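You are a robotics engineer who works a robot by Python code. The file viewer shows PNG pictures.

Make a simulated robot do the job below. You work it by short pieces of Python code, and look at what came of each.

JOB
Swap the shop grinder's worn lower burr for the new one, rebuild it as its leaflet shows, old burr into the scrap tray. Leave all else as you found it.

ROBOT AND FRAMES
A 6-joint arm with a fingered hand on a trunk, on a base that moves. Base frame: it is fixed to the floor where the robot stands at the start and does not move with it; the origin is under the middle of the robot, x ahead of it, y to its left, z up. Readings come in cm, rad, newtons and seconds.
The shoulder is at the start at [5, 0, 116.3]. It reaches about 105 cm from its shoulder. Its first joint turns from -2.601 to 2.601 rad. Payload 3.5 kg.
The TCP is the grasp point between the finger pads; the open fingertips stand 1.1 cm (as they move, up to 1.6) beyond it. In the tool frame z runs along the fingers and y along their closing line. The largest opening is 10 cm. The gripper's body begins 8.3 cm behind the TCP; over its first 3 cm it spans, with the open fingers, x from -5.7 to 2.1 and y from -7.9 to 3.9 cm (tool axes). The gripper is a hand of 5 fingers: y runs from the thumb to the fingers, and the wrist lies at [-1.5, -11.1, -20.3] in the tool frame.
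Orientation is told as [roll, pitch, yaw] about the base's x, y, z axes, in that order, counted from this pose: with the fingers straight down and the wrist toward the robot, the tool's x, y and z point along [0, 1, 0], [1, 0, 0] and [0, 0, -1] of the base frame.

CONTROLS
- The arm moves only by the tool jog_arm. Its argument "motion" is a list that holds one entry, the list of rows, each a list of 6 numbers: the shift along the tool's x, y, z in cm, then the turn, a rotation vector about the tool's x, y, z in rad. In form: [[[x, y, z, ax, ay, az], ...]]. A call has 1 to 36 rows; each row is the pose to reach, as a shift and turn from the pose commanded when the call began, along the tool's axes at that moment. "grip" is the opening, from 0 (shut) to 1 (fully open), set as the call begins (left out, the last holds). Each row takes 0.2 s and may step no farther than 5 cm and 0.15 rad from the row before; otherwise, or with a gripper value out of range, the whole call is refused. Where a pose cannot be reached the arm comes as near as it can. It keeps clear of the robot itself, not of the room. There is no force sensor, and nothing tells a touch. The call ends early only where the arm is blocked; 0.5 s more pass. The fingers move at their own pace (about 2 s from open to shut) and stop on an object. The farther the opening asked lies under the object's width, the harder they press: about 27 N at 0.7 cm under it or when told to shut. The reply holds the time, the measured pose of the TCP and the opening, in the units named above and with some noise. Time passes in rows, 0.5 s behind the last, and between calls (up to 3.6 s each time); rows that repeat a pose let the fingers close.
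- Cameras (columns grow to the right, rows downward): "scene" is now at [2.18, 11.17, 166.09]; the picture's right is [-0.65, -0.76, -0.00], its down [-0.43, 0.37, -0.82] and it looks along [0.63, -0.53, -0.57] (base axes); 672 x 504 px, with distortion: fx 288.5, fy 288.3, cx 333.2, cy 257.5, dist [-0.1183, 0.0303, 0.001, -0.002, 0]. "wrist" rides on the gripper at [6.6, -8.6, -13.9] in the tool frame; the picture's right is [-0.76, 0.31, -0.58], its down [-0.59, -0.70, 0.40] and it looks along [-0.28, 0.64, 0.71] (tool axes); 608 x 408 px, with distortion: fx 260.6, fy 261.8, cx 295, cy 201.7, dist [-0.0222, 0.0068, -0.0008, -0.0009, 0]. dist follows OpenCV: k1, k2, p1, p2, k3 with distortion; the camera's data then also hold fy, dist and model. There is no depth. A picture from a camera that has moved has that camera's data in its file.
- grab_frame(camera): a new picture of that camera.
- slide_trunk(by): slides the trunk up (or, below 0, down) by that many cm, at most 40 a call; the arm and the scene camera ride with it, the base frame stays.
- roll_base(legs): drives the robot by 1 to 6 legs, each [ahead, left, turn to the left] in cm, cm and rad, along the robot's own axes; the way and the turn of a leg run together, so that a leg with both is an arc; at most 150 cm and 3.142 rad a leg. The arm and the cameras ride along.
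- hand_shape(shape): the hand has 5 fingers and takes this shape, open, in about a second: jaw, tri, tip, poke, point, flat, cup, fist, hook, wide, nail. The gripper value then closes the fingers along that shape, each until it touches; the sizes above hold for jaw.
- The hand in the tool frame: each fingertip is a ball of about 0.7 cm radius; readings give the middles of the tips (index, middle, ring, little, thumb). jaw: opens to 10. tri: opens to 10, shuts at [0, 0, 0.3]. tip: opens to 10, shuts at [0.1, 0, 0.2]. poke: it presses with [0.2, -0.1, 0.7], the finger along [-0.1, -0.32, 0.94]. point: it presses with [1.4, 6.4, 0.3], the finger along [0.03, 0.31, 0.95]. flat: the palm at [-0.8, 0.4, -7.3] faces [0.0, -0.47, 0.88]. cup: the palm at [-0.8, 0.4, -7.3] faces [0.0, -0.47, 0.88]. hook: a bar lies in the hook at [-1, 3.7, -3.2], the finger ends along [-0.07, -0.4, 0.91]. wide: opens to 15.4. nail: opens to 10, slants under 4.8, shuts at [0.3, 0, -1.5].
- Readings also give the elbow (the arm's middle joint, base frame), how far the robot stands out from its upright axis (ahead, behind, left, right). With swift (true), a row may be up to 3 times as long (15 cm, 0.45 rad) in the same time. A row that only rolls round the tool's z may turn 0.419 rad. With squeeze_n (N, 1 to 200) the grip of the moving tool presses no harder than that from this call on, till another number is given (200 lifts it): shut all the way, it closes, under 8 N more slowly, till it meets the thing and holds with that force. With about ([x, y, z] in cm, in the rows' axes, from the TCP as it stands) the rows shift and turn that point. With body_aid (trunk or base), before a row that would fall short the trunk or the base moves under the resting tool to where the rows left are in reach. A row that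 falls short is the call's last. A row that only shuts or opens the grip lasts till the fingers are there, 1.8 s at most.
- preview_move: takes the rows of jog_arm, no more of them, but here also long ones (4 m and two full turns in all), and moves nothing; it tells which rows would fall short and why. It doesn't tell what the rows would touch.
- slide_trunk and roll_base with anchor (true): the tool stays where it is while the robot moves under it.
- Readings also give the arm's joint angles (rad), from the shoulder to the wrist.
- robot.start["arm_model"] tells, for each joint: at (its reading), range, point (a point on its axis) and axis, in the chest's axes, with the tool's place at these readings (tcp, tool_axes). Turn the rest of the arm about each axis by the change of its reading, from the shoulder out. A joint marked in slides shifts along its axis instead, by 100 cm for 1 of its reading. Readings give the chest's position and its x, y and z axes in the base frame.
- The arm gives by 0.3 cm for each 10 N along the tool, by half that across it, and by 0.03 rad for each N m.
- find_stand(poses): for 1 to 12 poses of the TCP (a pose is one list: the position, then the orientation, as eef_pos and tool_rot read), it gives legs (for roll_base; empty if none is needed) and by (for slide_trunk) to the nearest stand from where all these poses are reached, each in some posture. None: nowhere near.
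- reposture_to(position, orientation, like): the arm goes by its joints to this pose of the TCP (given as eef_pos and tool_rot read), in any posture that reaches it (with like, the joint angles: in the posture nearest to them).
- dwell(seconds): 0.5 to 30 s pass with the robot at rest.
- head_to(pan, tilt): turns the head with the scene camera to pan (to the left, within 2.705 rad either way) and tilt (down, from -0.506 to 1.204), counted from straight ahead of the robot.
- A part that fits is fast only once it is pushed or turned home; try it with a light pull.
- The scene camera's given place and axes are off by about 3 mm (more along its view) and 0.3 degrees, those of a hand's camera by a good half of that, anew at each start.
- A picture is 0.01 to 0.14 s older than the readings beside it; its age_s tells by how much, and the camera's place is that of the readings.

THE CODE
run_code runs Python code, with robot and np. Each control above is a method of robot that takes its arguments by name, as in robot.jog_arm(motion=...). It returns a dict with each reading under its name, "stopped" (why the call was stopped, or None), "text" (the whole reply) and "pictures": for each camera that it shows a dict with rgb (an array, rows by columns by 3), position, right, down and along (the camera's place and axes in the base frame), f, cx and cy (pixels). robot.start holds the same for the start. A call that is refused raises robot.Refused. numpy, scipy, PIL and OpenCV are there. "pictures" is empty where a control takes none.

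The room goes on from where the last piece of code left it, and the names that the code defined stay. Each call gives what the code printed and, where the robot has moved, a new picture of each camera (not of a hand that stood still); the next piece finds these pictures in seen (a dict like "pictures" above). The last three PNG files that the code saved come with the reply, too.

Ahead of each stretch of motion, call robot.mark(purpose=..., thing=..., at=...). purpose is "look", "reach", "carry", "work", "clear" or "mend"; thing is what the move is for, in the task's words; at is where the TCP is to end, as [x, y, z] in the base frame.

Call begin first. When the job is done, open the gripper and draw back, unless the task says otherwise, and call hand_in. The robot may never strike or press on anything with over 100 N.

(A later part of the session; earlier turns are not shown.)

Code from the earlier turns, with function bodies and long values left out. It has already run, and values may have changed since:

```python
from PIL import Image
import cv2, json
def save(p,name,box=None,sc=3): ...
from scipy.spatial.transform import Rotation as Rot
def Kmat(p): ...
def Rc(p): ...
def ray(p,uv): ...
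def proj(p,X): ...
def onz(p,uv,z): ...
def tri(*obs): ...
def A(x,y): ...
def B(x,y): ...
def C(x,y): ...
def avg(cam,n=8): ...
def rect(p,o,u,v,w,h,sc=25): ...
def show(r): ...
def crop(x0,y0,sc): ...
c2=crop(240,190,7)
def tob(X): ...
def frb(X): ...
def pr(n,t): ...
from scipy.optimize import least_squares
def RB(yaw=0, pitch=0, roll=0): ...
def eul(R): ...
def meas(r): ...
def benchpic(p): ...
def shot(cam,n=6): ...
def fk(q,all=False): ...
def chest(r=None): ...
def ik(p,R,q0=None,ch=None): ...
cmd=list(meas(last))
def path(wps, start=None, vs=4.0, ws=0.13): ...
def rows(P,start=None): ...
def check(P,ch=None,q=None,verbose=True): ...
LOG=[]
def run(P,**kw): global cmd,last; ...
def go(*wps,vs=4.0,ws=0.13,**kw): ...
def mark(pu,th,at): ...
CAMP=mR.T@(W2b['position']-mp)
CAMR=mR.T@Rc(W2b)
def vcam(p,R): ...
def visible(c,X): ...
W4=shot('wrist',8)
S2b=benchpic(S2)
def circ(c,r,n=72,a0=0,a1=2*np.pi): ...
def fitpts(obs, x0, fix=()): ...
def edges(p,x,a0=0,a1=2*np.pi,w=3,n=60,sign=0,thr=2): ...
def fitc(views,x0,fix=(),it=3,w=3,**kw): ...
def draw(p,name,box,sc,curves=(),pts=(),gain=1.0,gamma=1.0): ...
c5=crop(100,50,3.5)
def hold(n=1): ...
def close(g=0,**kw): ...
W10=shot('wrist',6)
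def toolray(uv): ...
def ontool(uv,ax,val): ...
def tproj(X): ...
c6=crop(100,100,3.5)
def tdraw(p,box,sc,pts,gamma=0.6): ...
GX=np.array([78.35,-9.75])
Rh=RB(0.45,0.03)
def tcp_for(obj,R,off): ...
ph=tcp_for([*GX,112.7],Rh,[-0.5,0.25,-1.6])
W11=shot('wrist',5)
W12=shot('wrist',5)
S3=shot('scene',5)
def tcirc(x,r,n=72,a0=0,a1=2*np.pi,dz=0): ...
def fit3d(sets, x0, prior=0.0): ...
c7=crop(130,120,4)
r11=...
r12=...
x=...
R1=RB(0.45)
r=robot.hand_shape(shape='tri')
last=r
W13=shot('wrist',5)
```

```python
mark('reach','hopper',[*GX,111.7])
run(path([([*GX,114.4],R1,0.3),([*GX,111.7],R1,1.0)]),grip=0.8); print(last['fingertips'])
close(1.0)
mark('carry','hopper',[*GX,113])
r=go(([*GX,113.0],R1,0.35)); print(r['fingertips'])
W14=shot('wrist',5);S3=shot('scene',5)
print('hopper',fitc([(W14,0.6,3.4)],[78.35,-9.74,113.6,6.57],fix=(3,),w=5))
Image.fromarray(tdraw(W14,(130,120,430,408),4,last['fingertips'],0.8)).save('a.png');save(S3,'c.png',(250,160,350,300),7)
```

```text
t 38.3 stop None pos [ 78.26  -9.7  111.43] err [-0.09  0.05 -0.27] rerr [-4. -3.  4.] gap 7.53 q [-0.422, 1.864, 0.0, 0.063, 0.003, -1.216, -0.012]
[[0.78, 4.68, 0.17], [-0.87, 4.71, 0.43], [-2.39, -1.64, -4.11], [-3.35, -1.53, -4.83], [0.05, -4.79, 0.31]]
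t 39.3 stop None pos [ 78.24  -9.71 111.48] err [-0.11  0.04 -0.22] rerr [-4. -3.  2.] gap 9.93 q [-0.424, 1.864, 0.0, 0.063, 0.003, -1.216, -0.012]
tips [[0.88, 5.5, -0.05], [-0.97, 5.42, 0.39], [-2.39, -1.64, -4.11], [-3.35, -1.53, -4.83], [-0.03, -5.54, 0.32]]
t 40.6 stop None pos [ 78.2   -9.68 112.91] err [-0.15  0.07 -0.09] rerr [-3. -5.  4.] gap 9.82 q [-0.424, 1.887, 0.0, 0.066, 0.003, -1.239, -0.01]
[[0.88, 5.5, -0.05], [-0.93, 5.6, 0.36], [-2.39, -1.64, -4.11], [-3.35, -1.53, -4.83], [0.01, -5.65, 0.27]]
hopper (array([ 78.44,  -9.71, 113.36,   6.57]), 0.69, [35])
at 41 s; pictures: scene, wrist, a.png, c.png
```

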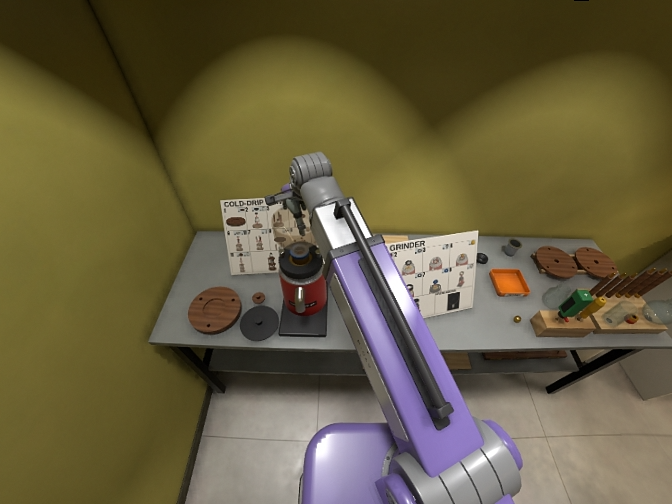

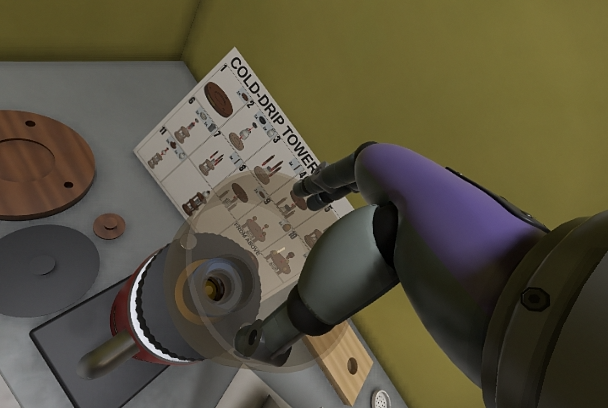

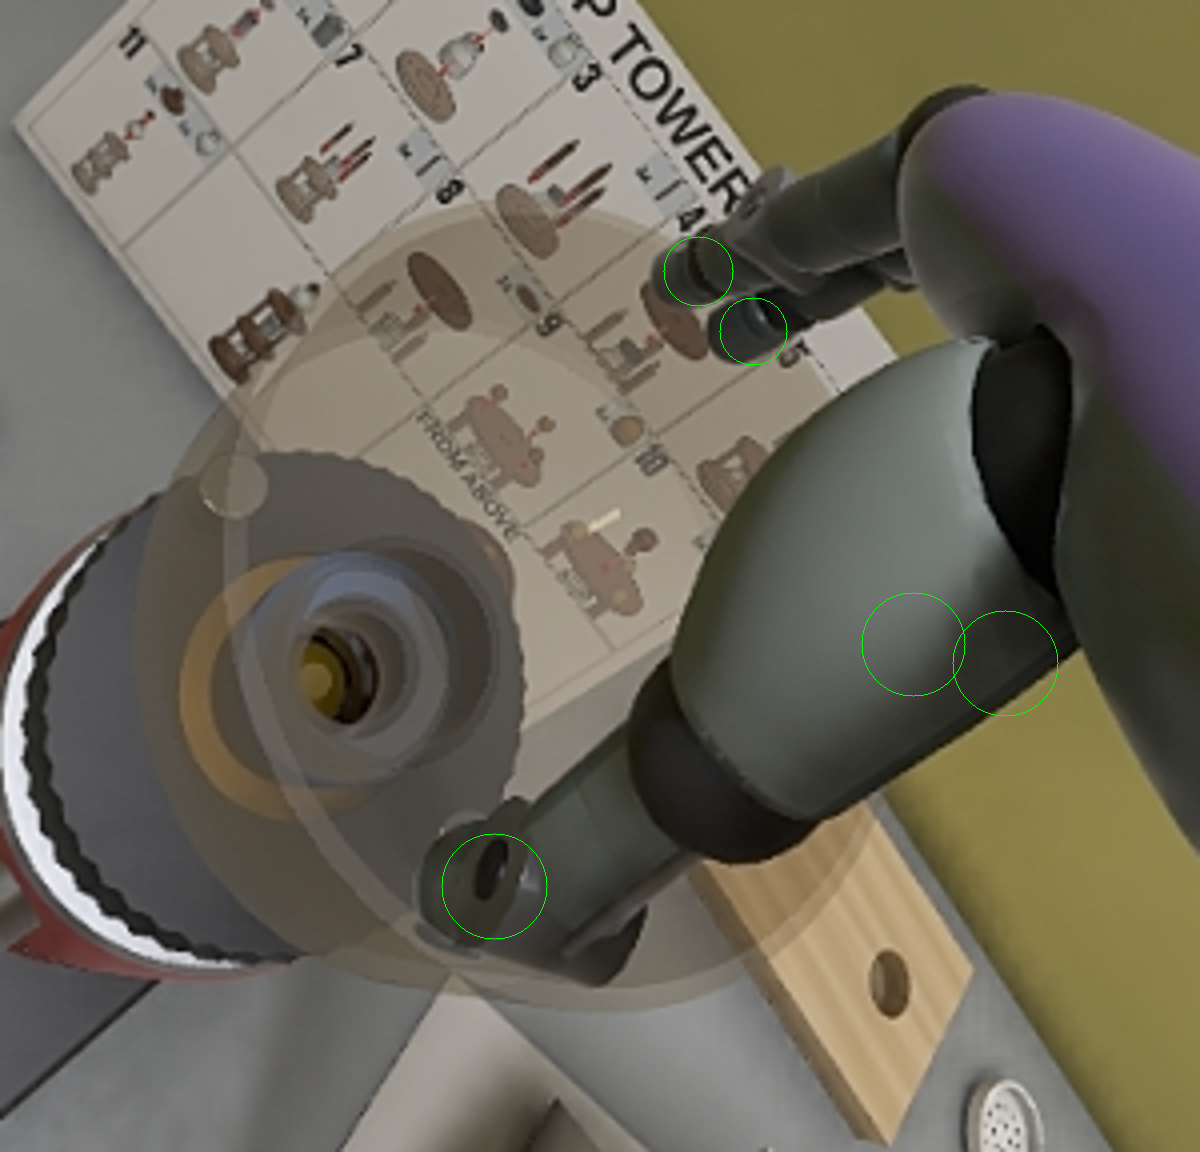

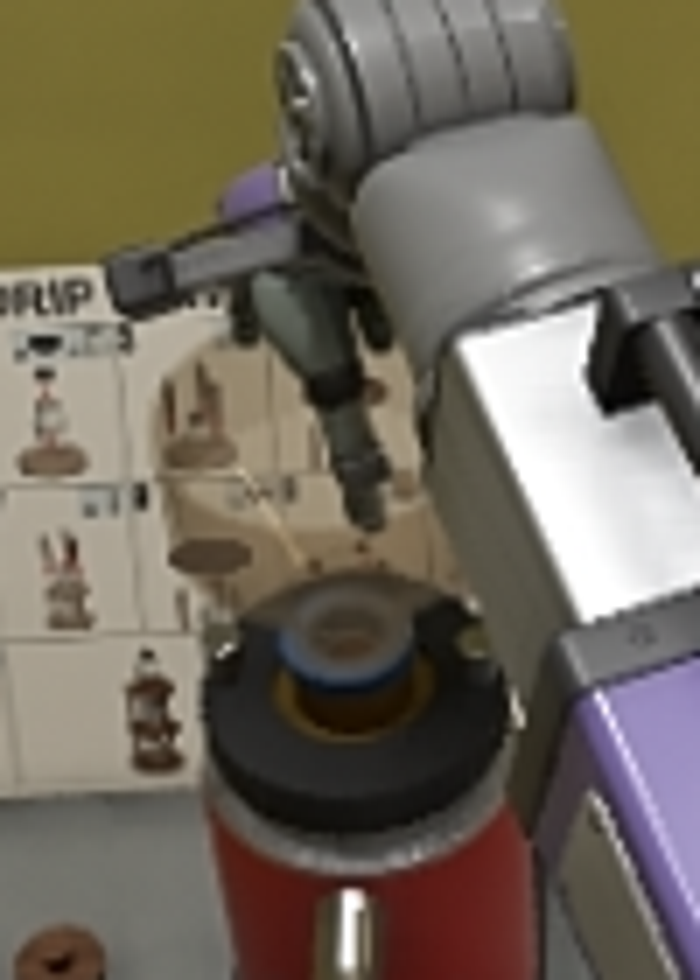

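```python
mark('mend','hopper',[72.5,-12.2,109.3])
go(([*GX,112.3],R1,0.35))
run(path([([*GX,112.3],R1),([*GX,112.35],R1),([*GX,115],R1,1.4)]),grip=0.85)
r=robot.hand_shape(shape='jaw'); last=r
ph=tcp_for([*GX,112.6],R1,[-0.5,6.42,-3.3]); print(ph)
mark('reach','hopper',ph)
run(path([(ph+[0,0,5.7],R1,1.5),(ph+[0,0,3],R1,1.4),(ph,R1,1.5)]),grip=0.36); print(last['fingertips'])
W15=shot('wrist',5)
Image.fromarray(tdraw(W15,(130,100,430,388),4,last['fingertips'],0.8)).save('a.png')
```

```text
t 41.5 stop None pos [ 78.17  -9.64 112.45] err [-0.18  0.11  0.15] rerr [-4. -3.  4.] gap 9.67 q [-0.424, 1.878, 0.0, 0.066, 0.003, -1.232, -0.012]
t 42.8 stop None pos [ 78.32  -9.68 114.92] err [-0.03  0.07 -0.08] rerr [-4. -3.  2.] gap 7.82 q [-0.424, 1.922, 0.0, 0.075, 0.002, -1.274, -0.01]
[ 72.35 -12.09 109.3 ]
t 46.0 stop None pos [ 72.44 -12.05 111.34] err [0.08 0.04 2.04] rerr [-4. -3.  2.] gap 3.74 q [-0.433, 1.897, 0.0, 0.003, -0.003, -1.251, -0.002]
[[0.65, 2.34, 0.34], [-1.12, 2.55, 0.28], [-2.79, 2.61, 0.04], [-4.28, 2.7, -1.18], [-0.02, -2.47, 0.22]]
at 46 s; pictures: scene, wrist, a.png
```

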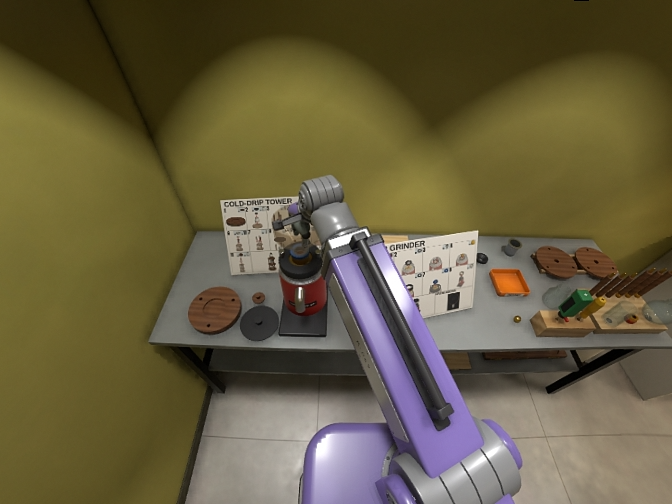

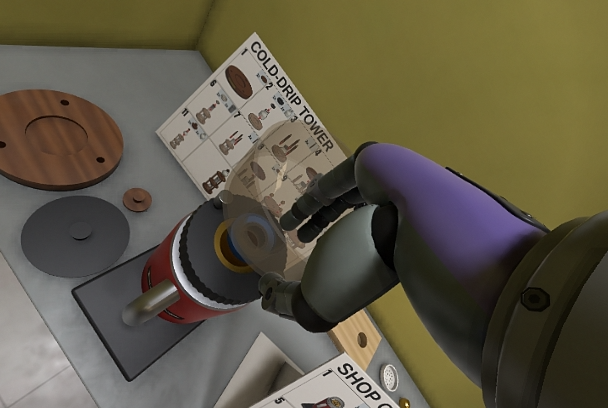

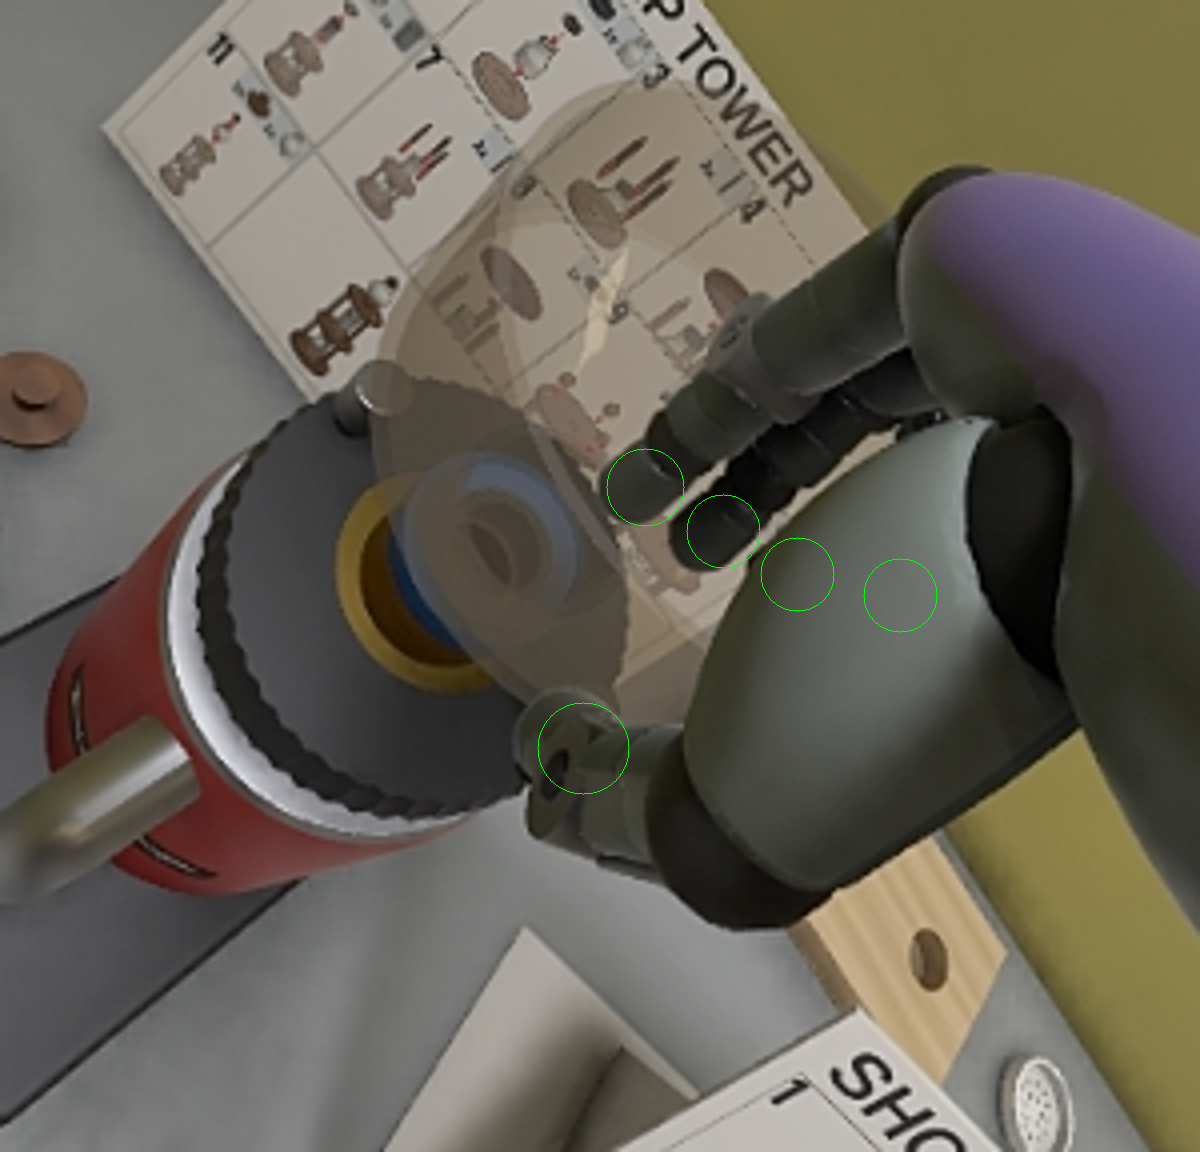

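```python
print(last['text'])
print(robot.preview_move(motion=[[[0,0,0,0,0,0]]])['text'])
for dz in (0.3,0.6,1.0,-0.5,-1.0): print(dz,robot.preview_move(motion=[[[0,0,dz,0,0,0]]])['text'][:300])
```

```text
t: 46.0
eef_pos: [66.03, -32.13, 111.34]
tool_rot: [-0.005, -0.001, 0.164]
finger_gap: 3.74
shape: jaw
fingertips: [[0.65, 2.34, 0.34], [-1.12, 2.55, 0.28], [-2.79, 2.61, 0.04], [-4.28, 2.7, -1.18], [-0.02, -2.47, 0.22]]
joint angles: [-0.433, 1.897, 0.0, 0.003, -0.003, -1.251, -0.002]
elbow: [45.9, -36.89, 128.64]
out of reach, approached as far as the arm can: row 8 (row 8: joint 3 at its end (1 is at the shoulder); short by 0.6 cm and 0.0 rad)
joints allow a turn about the tool's z of: [1.745, -0.873]
trunk travel left (down, up): [-65.8, 5.2]
robot x, y, heading: [5.0, -41.61, -0.276]
stands out: [62.5, 32.2, 31.0, 31.0]
chest position: [5.29, -41.42, 116.22]
chest axes: [[0.964, -0.2657, -0.0004], [0.2657, 0.964, -0.0012], [0.0007, 0.001, 1.0]]
head pan, tilt: [0.0, 0.852]
every row is in reach
fingertips at the last pose, as now bent (base frame): [[68.3, -31.0, 111.0], [68.7, -32.7, 111.1], [69.0, -34.3, 111.4], [69.4, -35.8, 112.6], [63.6, -32.4, 111.2]]
0.3 every row is in reach
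fingertips at the last pose, as now bent (base frame): [[68.3, -31.0, 110.7], [68.7, -32.7, 110.8], [69.0, -34.3, 111.1], [69.4, -35.8, 112.3], [63.6, -32.4, 110.9]]
0.6 every row is in reach
fingertips at the last pose, as now bent (base frame): [[68.3, -31.0, 110.4], [68.7, -32.7, 110.5], [69.0, -34.3, 110.8], [69.4, -35.8, 112.0], [63.6, -32.4, 110.6]]
1.0 every row is in reach
fingertips at the last pose, as now bent (base frame): [[68.3, -31.0, 110.0], [68.7, -32.7, 110.1], [69.0, -34.3, 110.4], [69.4, -35.8, 111.6], [63.6, -32.4, 110.2]]
-0.5 every row is in reach
fingertips at the last pose, as now bent (base frame): [[68.3, -31.0, 111.5], [68.7, -32.7, 111.6], [69.0, -34.3, 111.9], [69.4, -35.8, 113.1], [63.6, -32.4, 111.7]]
-1.0 every row is in reach
fingertips at the last pose, as now bent (base frame): [[68.3, -31.0, 112.0], [68.7, -32.7, 112.1], [69.0, -34.3, 112.4], [69.4, -35.8, 113.6], [63.6, -32.4, 112.2]]
at 46 s; pictures: scene, wrist
```

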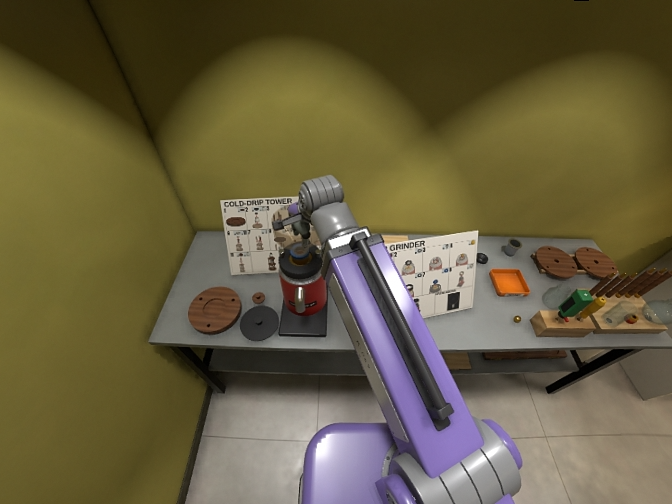

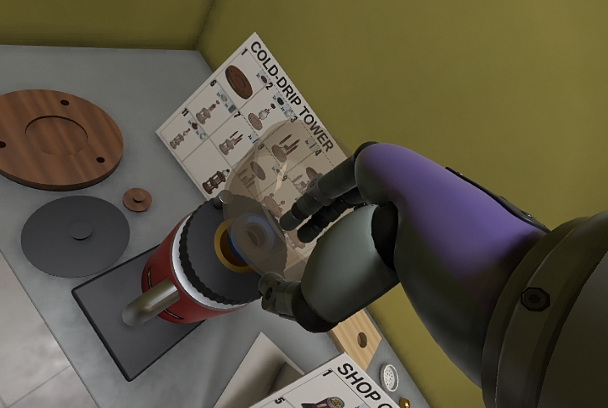

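```python
def tcpnow(n=8):
    W=shot('wrist',n); R=Rc(W)@CAMR.T; return W['position']-R@CAMP,R
def run(P,force=False,**kw):
    global last,cmd
    q=None
    if not force:
        for i,(p,R) in enumerate(P):
            q,bad=ik(p,R,q)
            if bad or not 0.004<q[3]<0.327: raise Exception(f'row {i} {p} q {q} bad {bad}')
    for i in range(0,len(P),36):
        Q=P[i:i+36]
        r=robot.jog_arm(motion=[rows(Q)],**kw); last=r
        cmd=[Q[-1][0].copy(),Q[-1][1].copy()]
        mp,mR=meas(r); LOG.append((cmd[0],cmd[1],mp,mR))
        print('t',r['t'],'pos',mp,'err',mp-cmd[0],'rerr',(Rot.from_matrix(mR@cmd[1].T).as_rotvec()*1000).round(),'gap',r['finger_gap'],'q',r['joint angles'])
        if r['stopped'] or 'out of reach' in r['text']:
            print(r['text']); cmd=[mp,mR]; raise Exception('short')
    return r
cmd=[meas(last)[0],R1]
HOFF=[-0.5,6.42,-3.3]
P=[]
for i,yw in enumerate(np.linspace(0.45,-0.1,6)[1:]):
    R=RB(yw); P.append((tcp_for([*GX,112.6+2.0*(4-i)/5],R,HOFF),R))
check(P); ph,Rh=P[-1]
mark('reach','hopper',ph); run(P)
close(0,squeeze_n=200)
W15=shot('wrist',5)
mark('carry','hopper',ph+[0,0,1.5])
r=go((ph+[0,0,1.5],Rh,0.4)); print(r['fingertips'])
W16=shot('wrist',5);S3=shot('scene',5)
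Image.fromarray(np.hstack([tdraw(W,(180,100,400,360),4,[],0.8) for W in (W15,W16)])).save('a.png');save(S3,'c.png',(250,160,350,300),7)
```

```text
4 / 5 [ 72.01  -8.61 109.3 ] q [-0.62  1.84  0.    0.02 -0.43 -1.35  0.73]  []
Traceback (most recent call last):
  File "code26", line 26, in <module>
    mark('reach','hopper',ph); run(P)
                               ~~~^^^
  File "code26", line 10, in run
    if bad or not 0.004<q[3]<0.327: raise Exception(f'row {i} {p} q {q} bad {bad}')
                                    ^^^^^^^^^^^^^^^^^^^^^^^^^^^^^^^^^^^^^^^^^^^^^^^
Exception: row 0 [ 72.13 -11.42 110.9 ] q [-0.47  1.89  0.    0.   -0.09 -1.25  0.15] bad []
at 46 s; pictures: none, as the robot has not moved
```

```python
P=[]
for yw,dz in zip([0.32,0.2,0.08,-0.02,-0.1],[2.3,2.0,1.3,0.6,0]):
    R=RB(yw); P.append((tcp_for([*GX,112.6+dz],R,HOFF),R)); print(ik(*P[-1])[0][3].round(4))
ph,Rh=P[-1]
mark('reach','hopper',ph); run(P)
close(0,squeeze_n=200)
W15=shot('wrist',5)
mark('carry','hopper',ph+[0,0,1.5])
r=go((ph+[0,0,1.5],Rh,0.4)); print(r['fingertips'])
W16=shot('wrist',5);S3=shot('scene',5)
Image.fromarray(np.hstack([tdraw(W,(180,100,400,360),4,[],0.8) for W in (W15,W16)])).save('a.png');save(S3,'c.png',(250,160,350,300),7)
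```

```text
0.0027
0.0058
0.0108
0.0171
0.0234
Traceback (most recent call last):
  File "code27", line 6, in <module>
    mark('reach','hopper',ph); run(P)
                               ~~~^^^
  File "code26", line 10, in run
    if bad or not 0.004<q[3]<0.327: raise Exception(f'row {i} {p} q {q} bad {bad}')
                                    ^^^^^^^^^^^^^^^^^^^^^^^^^^^^^^^^^^^^^^^^^^^^^^^
Exception: row 0 [ 72.1  -11.29 111.6 ] q [-0.48  1.9   0.    0.   -0.11 -1.26  0.18] bad []
at 46 s; pictures: none, as the robot has not moved
```

```python
mark('reach','hopper',ph); run(P,force=True)
close(0,squeeze_n=200)
W15=shot('wrist',5)
mark('carry','hopper',ph+[0,0,1.5])
r=go((ph+[0,0,1.5],Rh,0.4)); print(r['fingertips'])
W16=shot('wrist',5);S3=shot('scene',5)
Image.fromarray(np.hstack([tdraw(W,(180,100,400,360),4,[],0.8) for W in (W15,W16)])).save('a.png');save(S3,'c.png',(250,160,350,300),7)
```

```text
t 47.4 pos [ 71.89  -8.53 109.39] err [-0.12  0.08  0.09] rerr [-1.  6.  1.] gap 3.78 q [-0.623, 1.841, 0.0, 0.026, -0.428, -1.358, 0.73]
t 49.4 pos [ 71.85  -8.52 109.4 ] err [-0.16  0.09  0.1 ] rerr [-2.  4.  3.] gap 0.04 q [-0.625, 1.841, 0.0, 0.024, -0.426, -1.358, 0.724]
tips [[0.58, 0.6, 0.26], [-1.14, 0.24, 0.31], [-2.81, 0.61, 0.13], [-4.36, 1.63, -1.11], [0.03, -0.82, 0.18]]
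t 50.7 pos [ 71.9   -8.49 110.76] err [-0.11  0.12 -0.04] rerr [-1.  4.  3.] gap 0.04 q [-0.625, 1.869, 0.0, 0.028, -0.424, -1.382, 0.716]
[[0.58, 0.6, 0.26], [-1.33, 0.17, 0.28], [-2.73, 0.46, 0.0], [-4.18, 0.73, -1.2], [0.14, -0.5, 0.26]]
at 51 s; pictures: scene, wrist, a.png, c.png
```

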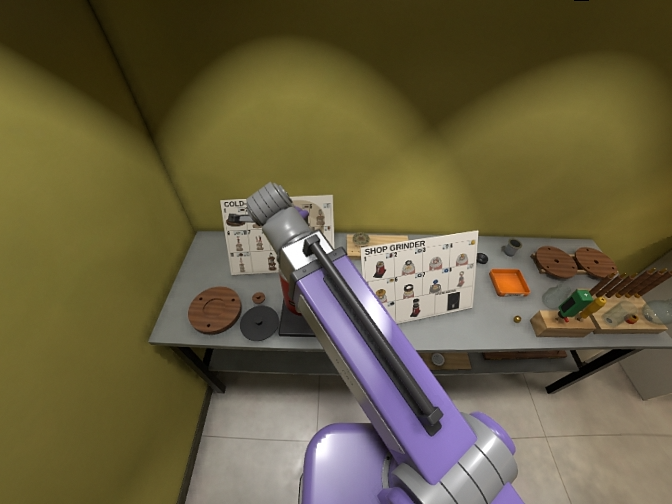

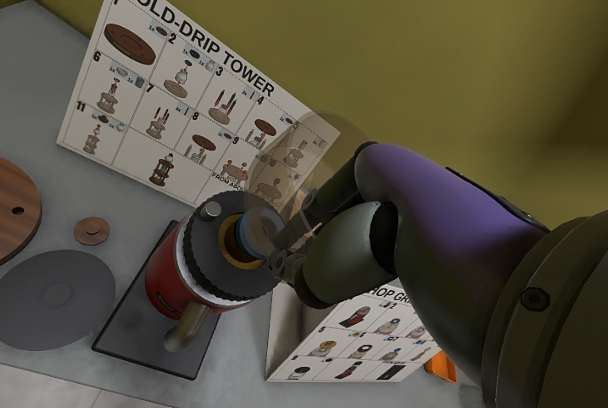

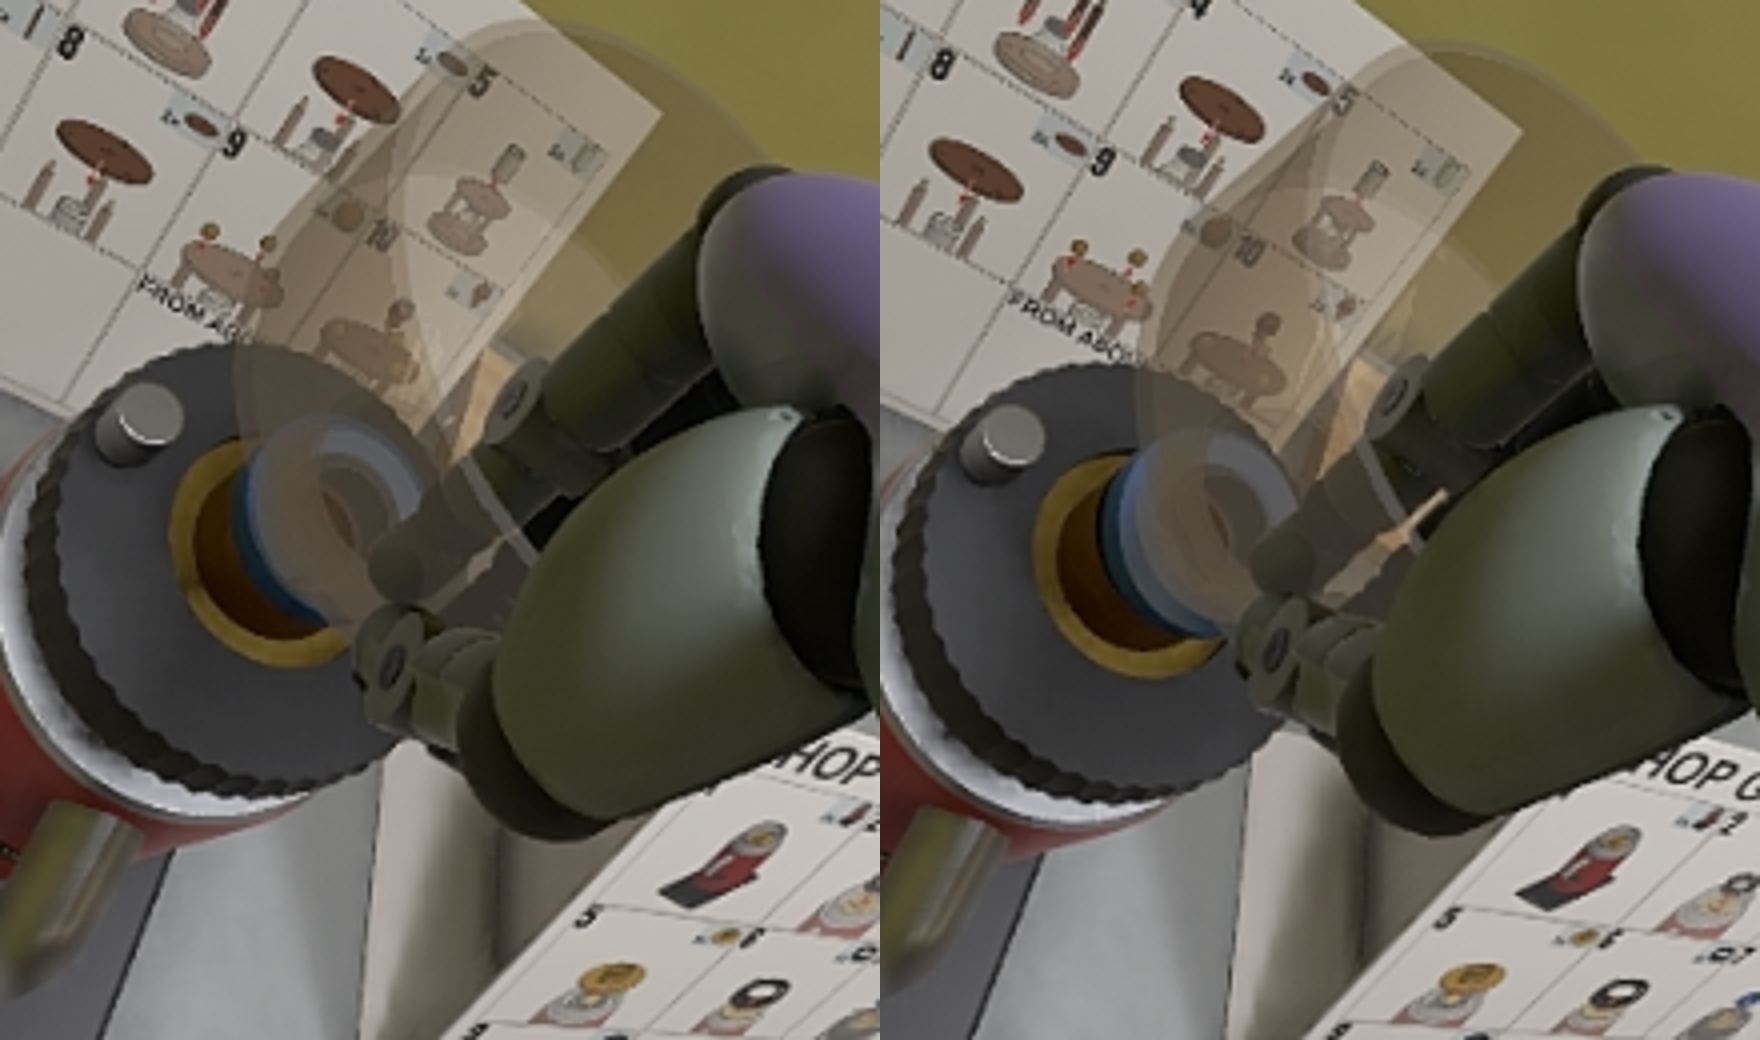

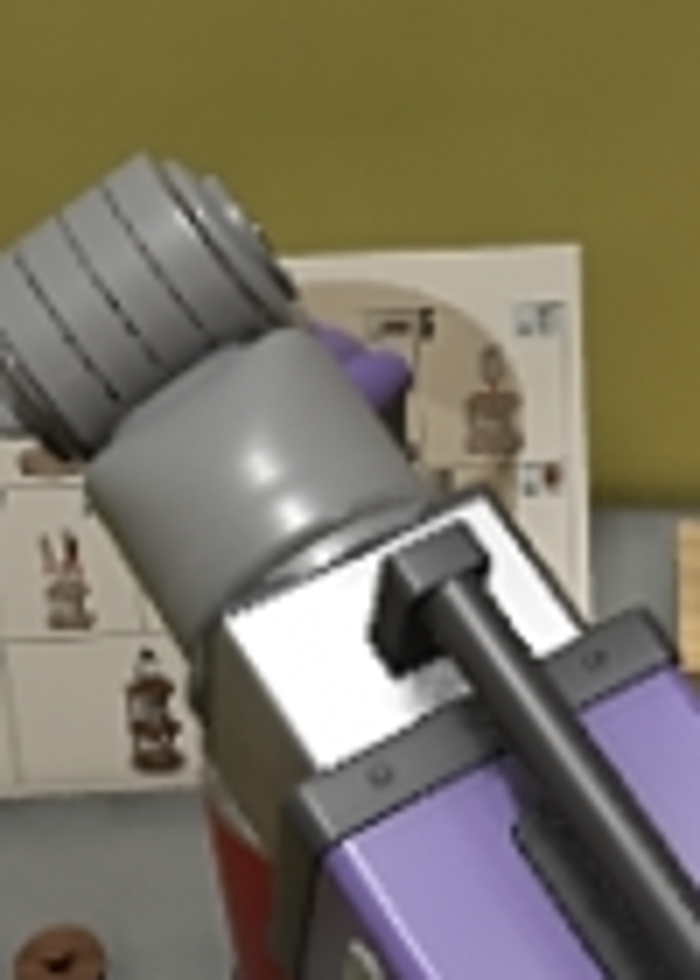

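```python
mark('carry','hopper',ph+[0,0,6])
r=go((ph+[0,0,3.5],Rh,0.5),(ph+[0,0,6],Rh,0.9)); print(r['fingertips'])
W17=shot('wrist',8)
Image.fromarray(tdraw(W17,(160,90,400,360),5,[],0.7)).save('a.png')
```

```text
t 52.5 pos [ 71.93  -8.6  115.36] err [-0.09  0.01  0.06] rerr [-1.  2.  3.] gap 0.04 q [-0.623, 1.953, 0.0, 0.042, -0.421, -1.457, 0.679]
[[0.65, 0.48, 0.11], [-1.23, 0.01, 0.31], [-2.73, 0.46, 0.0], [-4.28, 1.16, -1.22], [0.27, -0.41, 0.08]]
at 53 s; pictures: scene, wrist, a.png
```

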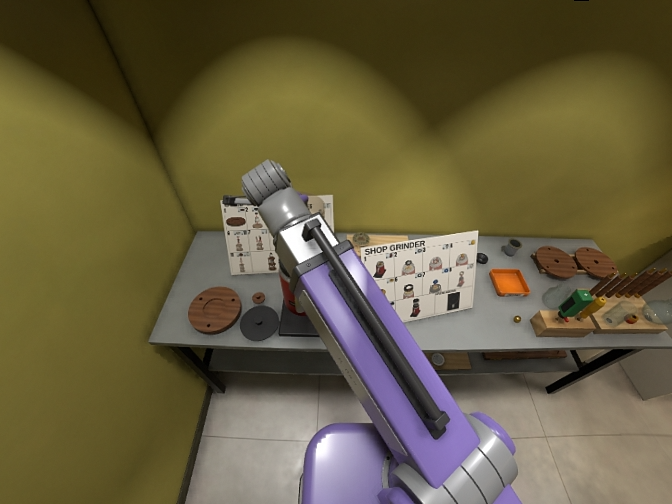

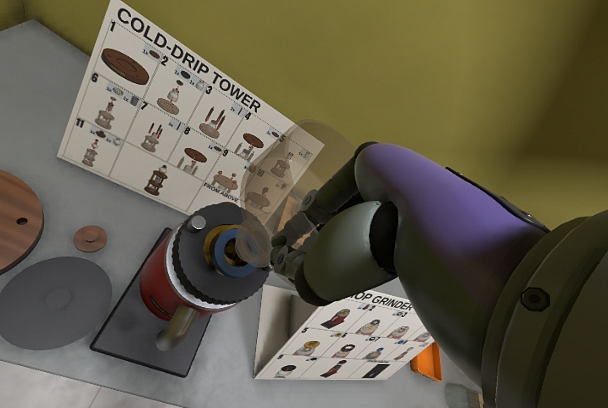

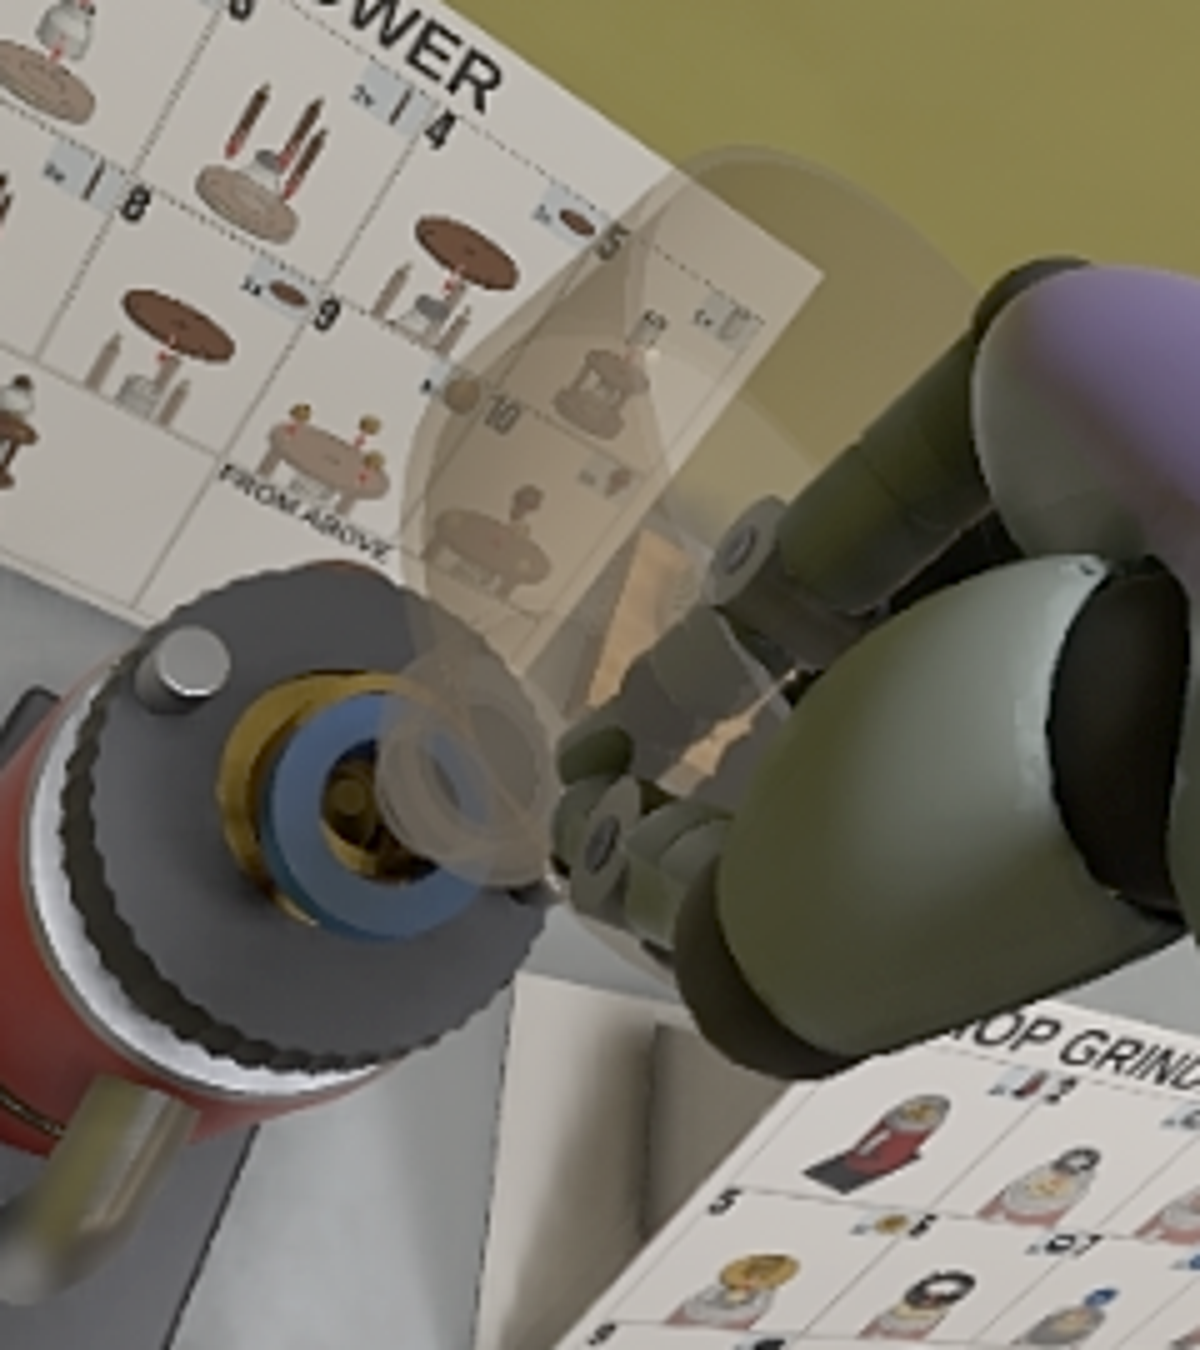

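```python
def enh(p,box,sc,lo=None,hi=None,gamma=1.0):
    a=p['rgb'][box[1]:box[3],box[0]:box[2]].astype(float)
    lo=np.percentile(a,0.5) if lo is None else lo; hi=np.percentile(a,99.5) if hi is None else hi
    a=np.clip((a-lo)/(hi-lo),0,1)**gamma*255
    return np.array(Image.fromarray(a.astype(np.uint8)).resize((int(a.shape[1]*sc),int(a.shape[0]*sc)),Image.BICUBIC))
def over(im,p,box,sc,curves=(),pts=(),col=(0,255,0)):
    im=im.copy();T=lambda X:((np.atleast_2d(proj(p,X))+.5-box[:2])*sc)
    for c in curves:
        for q in T(c): cv2.circle(im,(int(round(q[0])),int(round(q[1]))),1,col,-1)
    for X in pts:
        q=T(X)[0]; cv2.drawMarker(im,(int(round(q[0])),int(round(q[1]))),(255,0,255),cv2.MARKER_CROSS,14,1)
    return im
def out(im,name='a.png'): Image.fromarray(im).save(name)
W17=shot('wrist',20)
out(enh(W17,(205,195,295,285),12),'a.png')
b=(165,255,260,330); out(enh(W13,b,12),'b.png')
b=(235,205,305,275); out(enh(W16,b,12),'c.png')
print('ring',fitc([(W17,1.0,4.4),(W13,)],[*GX,100.3,2.8]))
```

```text
ring (array([ 77.79,  -9.57, 101.7 ,   2.71]), 0.55, [32, 52])
at 53 s; pictures: a.png, b.png, c.png
```

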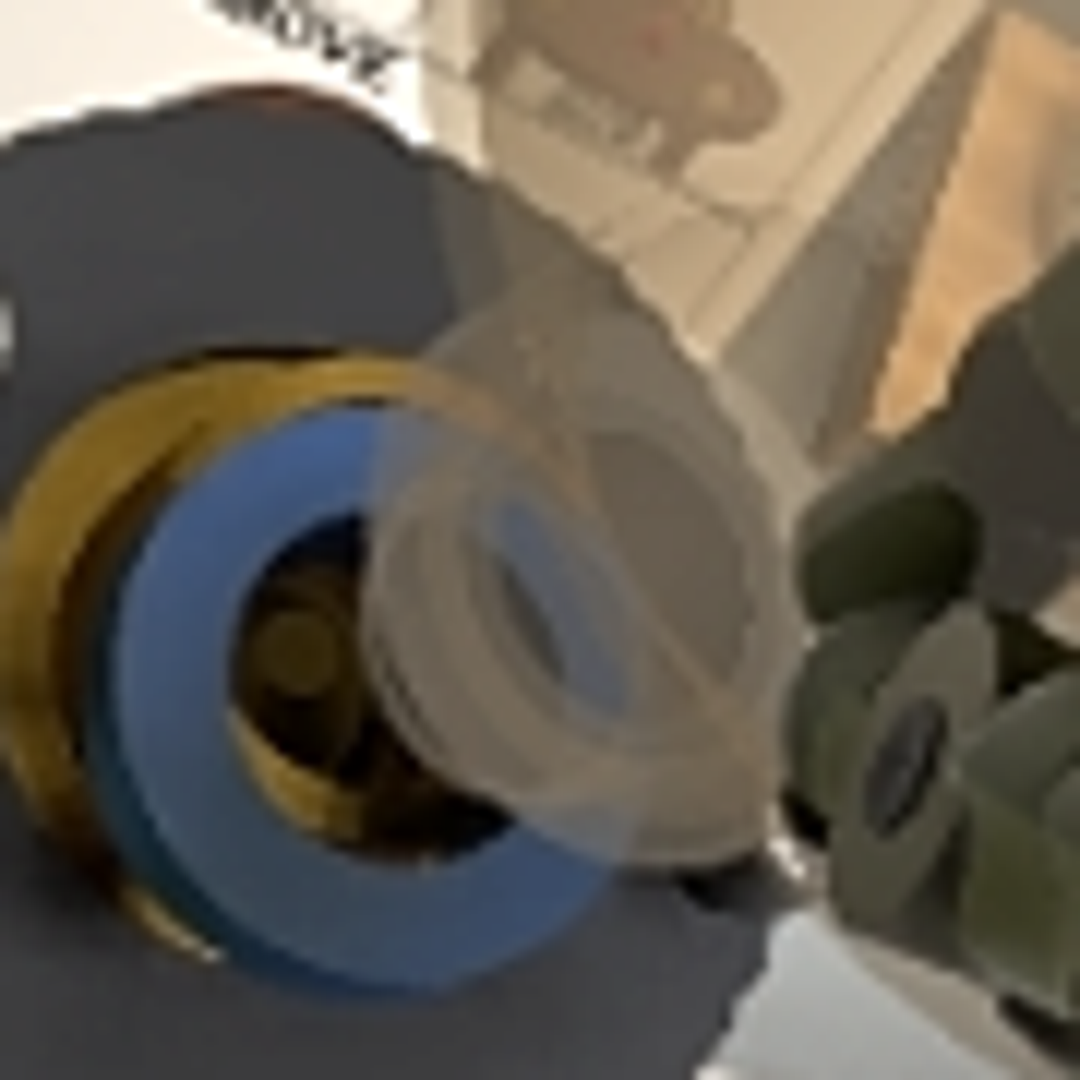

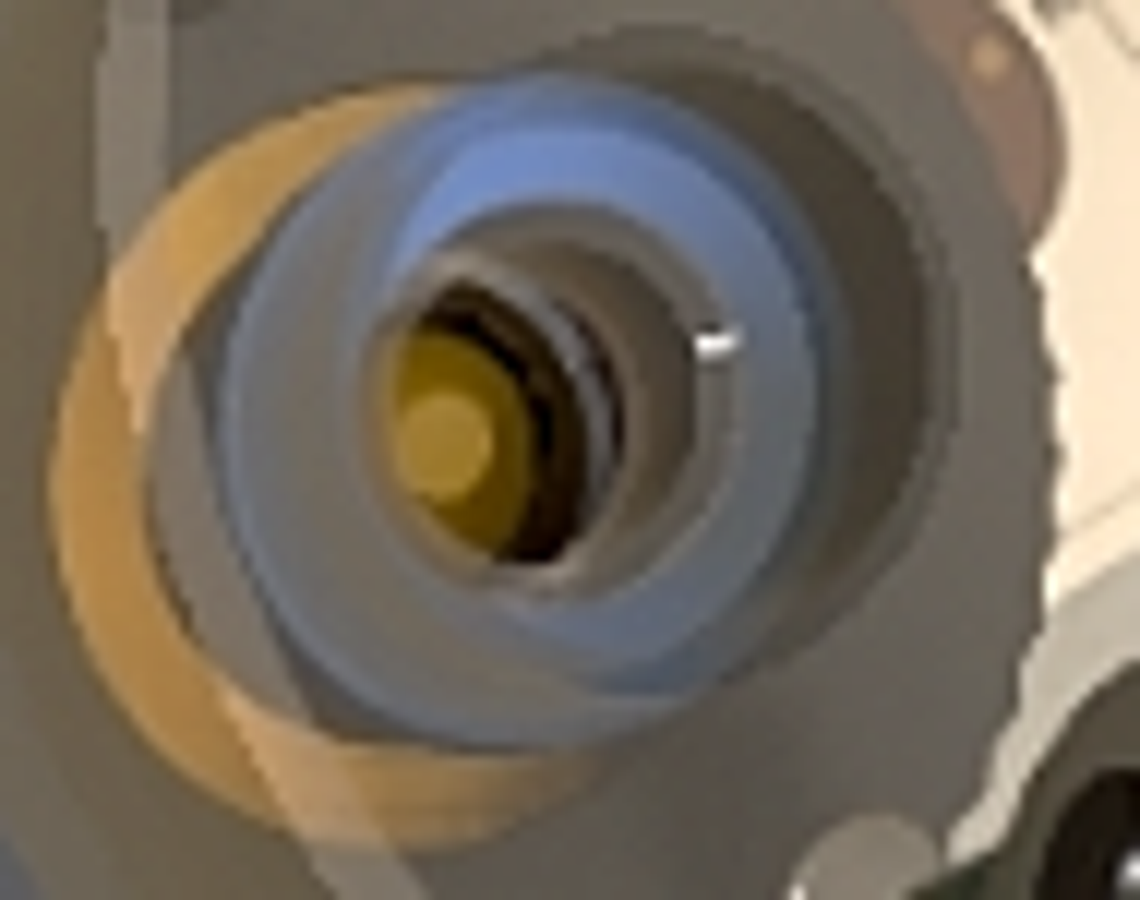

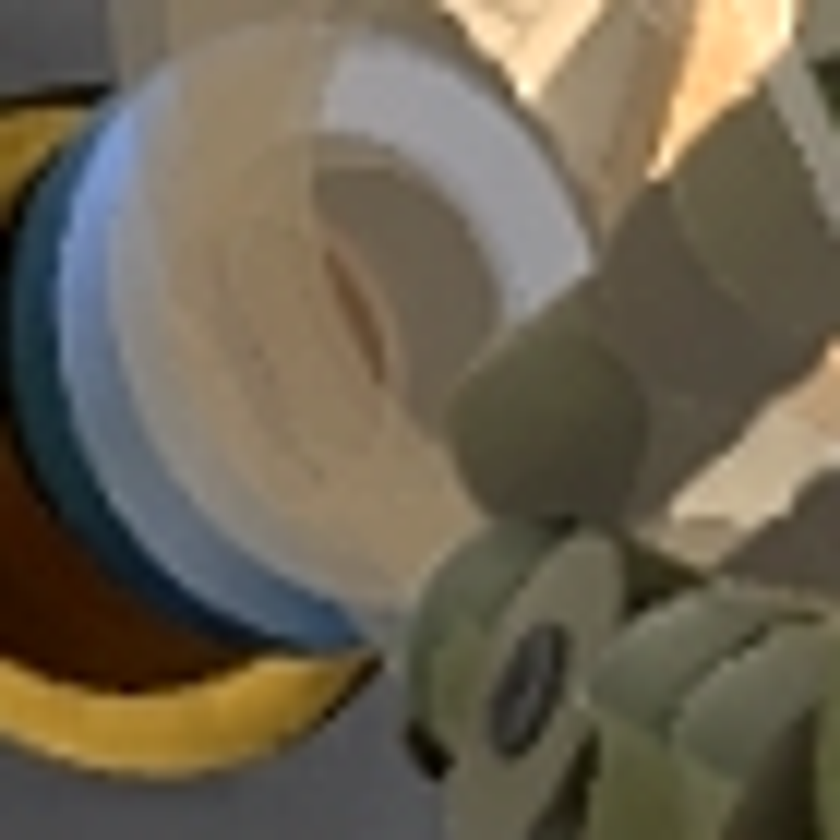

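```python
cb=crop(165,255,12)
x0=[78.29,-9.71]
for n,U,z,r_ in [('A outer',[(660,25),(800,60),(900,170),(962,370),(920,530),(800,650)],102.5,2.7),
  ('A inner',[(680,58),(800,100),(880,190),(925,370),(890,510)],102.5,2.5),
  ('B',[(580,122),(450,160),(700,165),(790,280),(815,380),(770,550),(600,668)],100.6,2.3),
  ('C inner',[(570,238),(650,280),(698,400),(660,510)],100.3,1.4),
  ('C outer',[(560,198),(450,235),(680,255),(738,400),(690,540),(540,615)],100.3,1.6),
  ('D inner',[(460,282),(540,335),(583,440),(565,540)],98,1.3),
  ('ring',[(560,72),(380,135),(225,420),(280,640),(500,750),(830,330),(740,150)],100.3,2.8),
  ('collarin',[(420,85),(200,160),(50,480),(130,730),(380,850),(560,810)],97.3,3.3)]:
    print(n,fitpts([(W13,[cb(*q) for q in U])],[*x0,z,r_],fix=(0,1)))
```

```text
A outer (array([ 78.29,  -9.71, 102.89,   2.68]), 0.37)
A inner (array([ 78.29,  -9.71, 102.55,   2.52]), 0.3)
B (array([ 78.29,  -9.71, 100.65,   2.3 ]), 0.32)
C inner (array([78.29, -9.71, 99.97,  1.45]), 0.25)
C outer (array([ 78.29,  -9.71, 100.16,   1.76]), 0.18)
D inner (array([78.29, -9.71, 95.79,  1.89]), 0.26)
ring (array([ 78.29,  -9.71, 100.19,   2.84]), 0.61)
collarin (array([78.29, -9.71, 97.24,  3.5 ]), 0.42)
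at 53 s; pictures: none, as the robot has not moved
```

```python
ca=crop(205,195,12);cc=crop(160,90,5)
sets=[(W17,[cc(*q) for q in[(740,145),(680,168),(622,250),(625,330),(650,450),(695,590),(775,710),(850,185),(970,290)]],6.57,0),
 (W17,[cc(*q) for q in[(408,470),(440,385),(402,550),(570,910),(660,975)]],6.57,-5),
 (W17,[ca(*q) for q in[(600,425),(700,480),(755,600)]],1.45,-12.4),
 (W17,[ca(*q) for q in[(385,420),(520,810),(680,862)]],2.6,-12.3)]
x,e=fit3d(sets,[*GX,118.5,0,0]); print(x,e)
b=(205,100,365,300)
out(over(enh(W17,b,6),W17,b,6,[tcirc(x,6.57,200),tcirc(x,6.57,200,dz=-5),tcirc(x,2.6,dz=-12.3),tcirc(x,1.45,dz=-12.4),tcirc(x,1.72,dz=-14.3)]))
views=[(W4,),(W10,),(W11,),(W13,),(W14,)]
print('socket',tri((W4,c5(815,1100)),(W10,c6(818,925)),(W11,c7(924,962)),(W13,c7(865,980)),(W14,c7(889,984))))
print('corner',tri((W4,c5(888,1090)),(W10,c6(890,915)),(W11,c7(1008,950)),(W13,c7(950,965)),(W14,c7(974,968))))
print(fitc(views,[105.3,-46.6,74.6,1.8],fix=(2,),w=2))
print('boardFL',tri((W10,c6(596,732)),(S2b,c2(748,461)),(W12,c7(640,722))))
```

```text
[ 78.02 -10.96 117.52   0.1    0.1 ] 0.6
socket (array([104.76, -46.17,  75.38]), [0.06, 0.07, 0.1, 0.01, 0.12])
corner (array([110.26, -50.4 ,  76.14]), [0.02, 0.12, 0.12, 0.09, 0.2])
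(array([105.3 , -46.77,  74.6 ,   1.76]), 0.35, [60, 60, 60, 60, 60])
boardFL (array([ 99.23, -24.82,  73.86]), [0.17, 0.81, 0.64])
at 53 s; pictures: a.png
```

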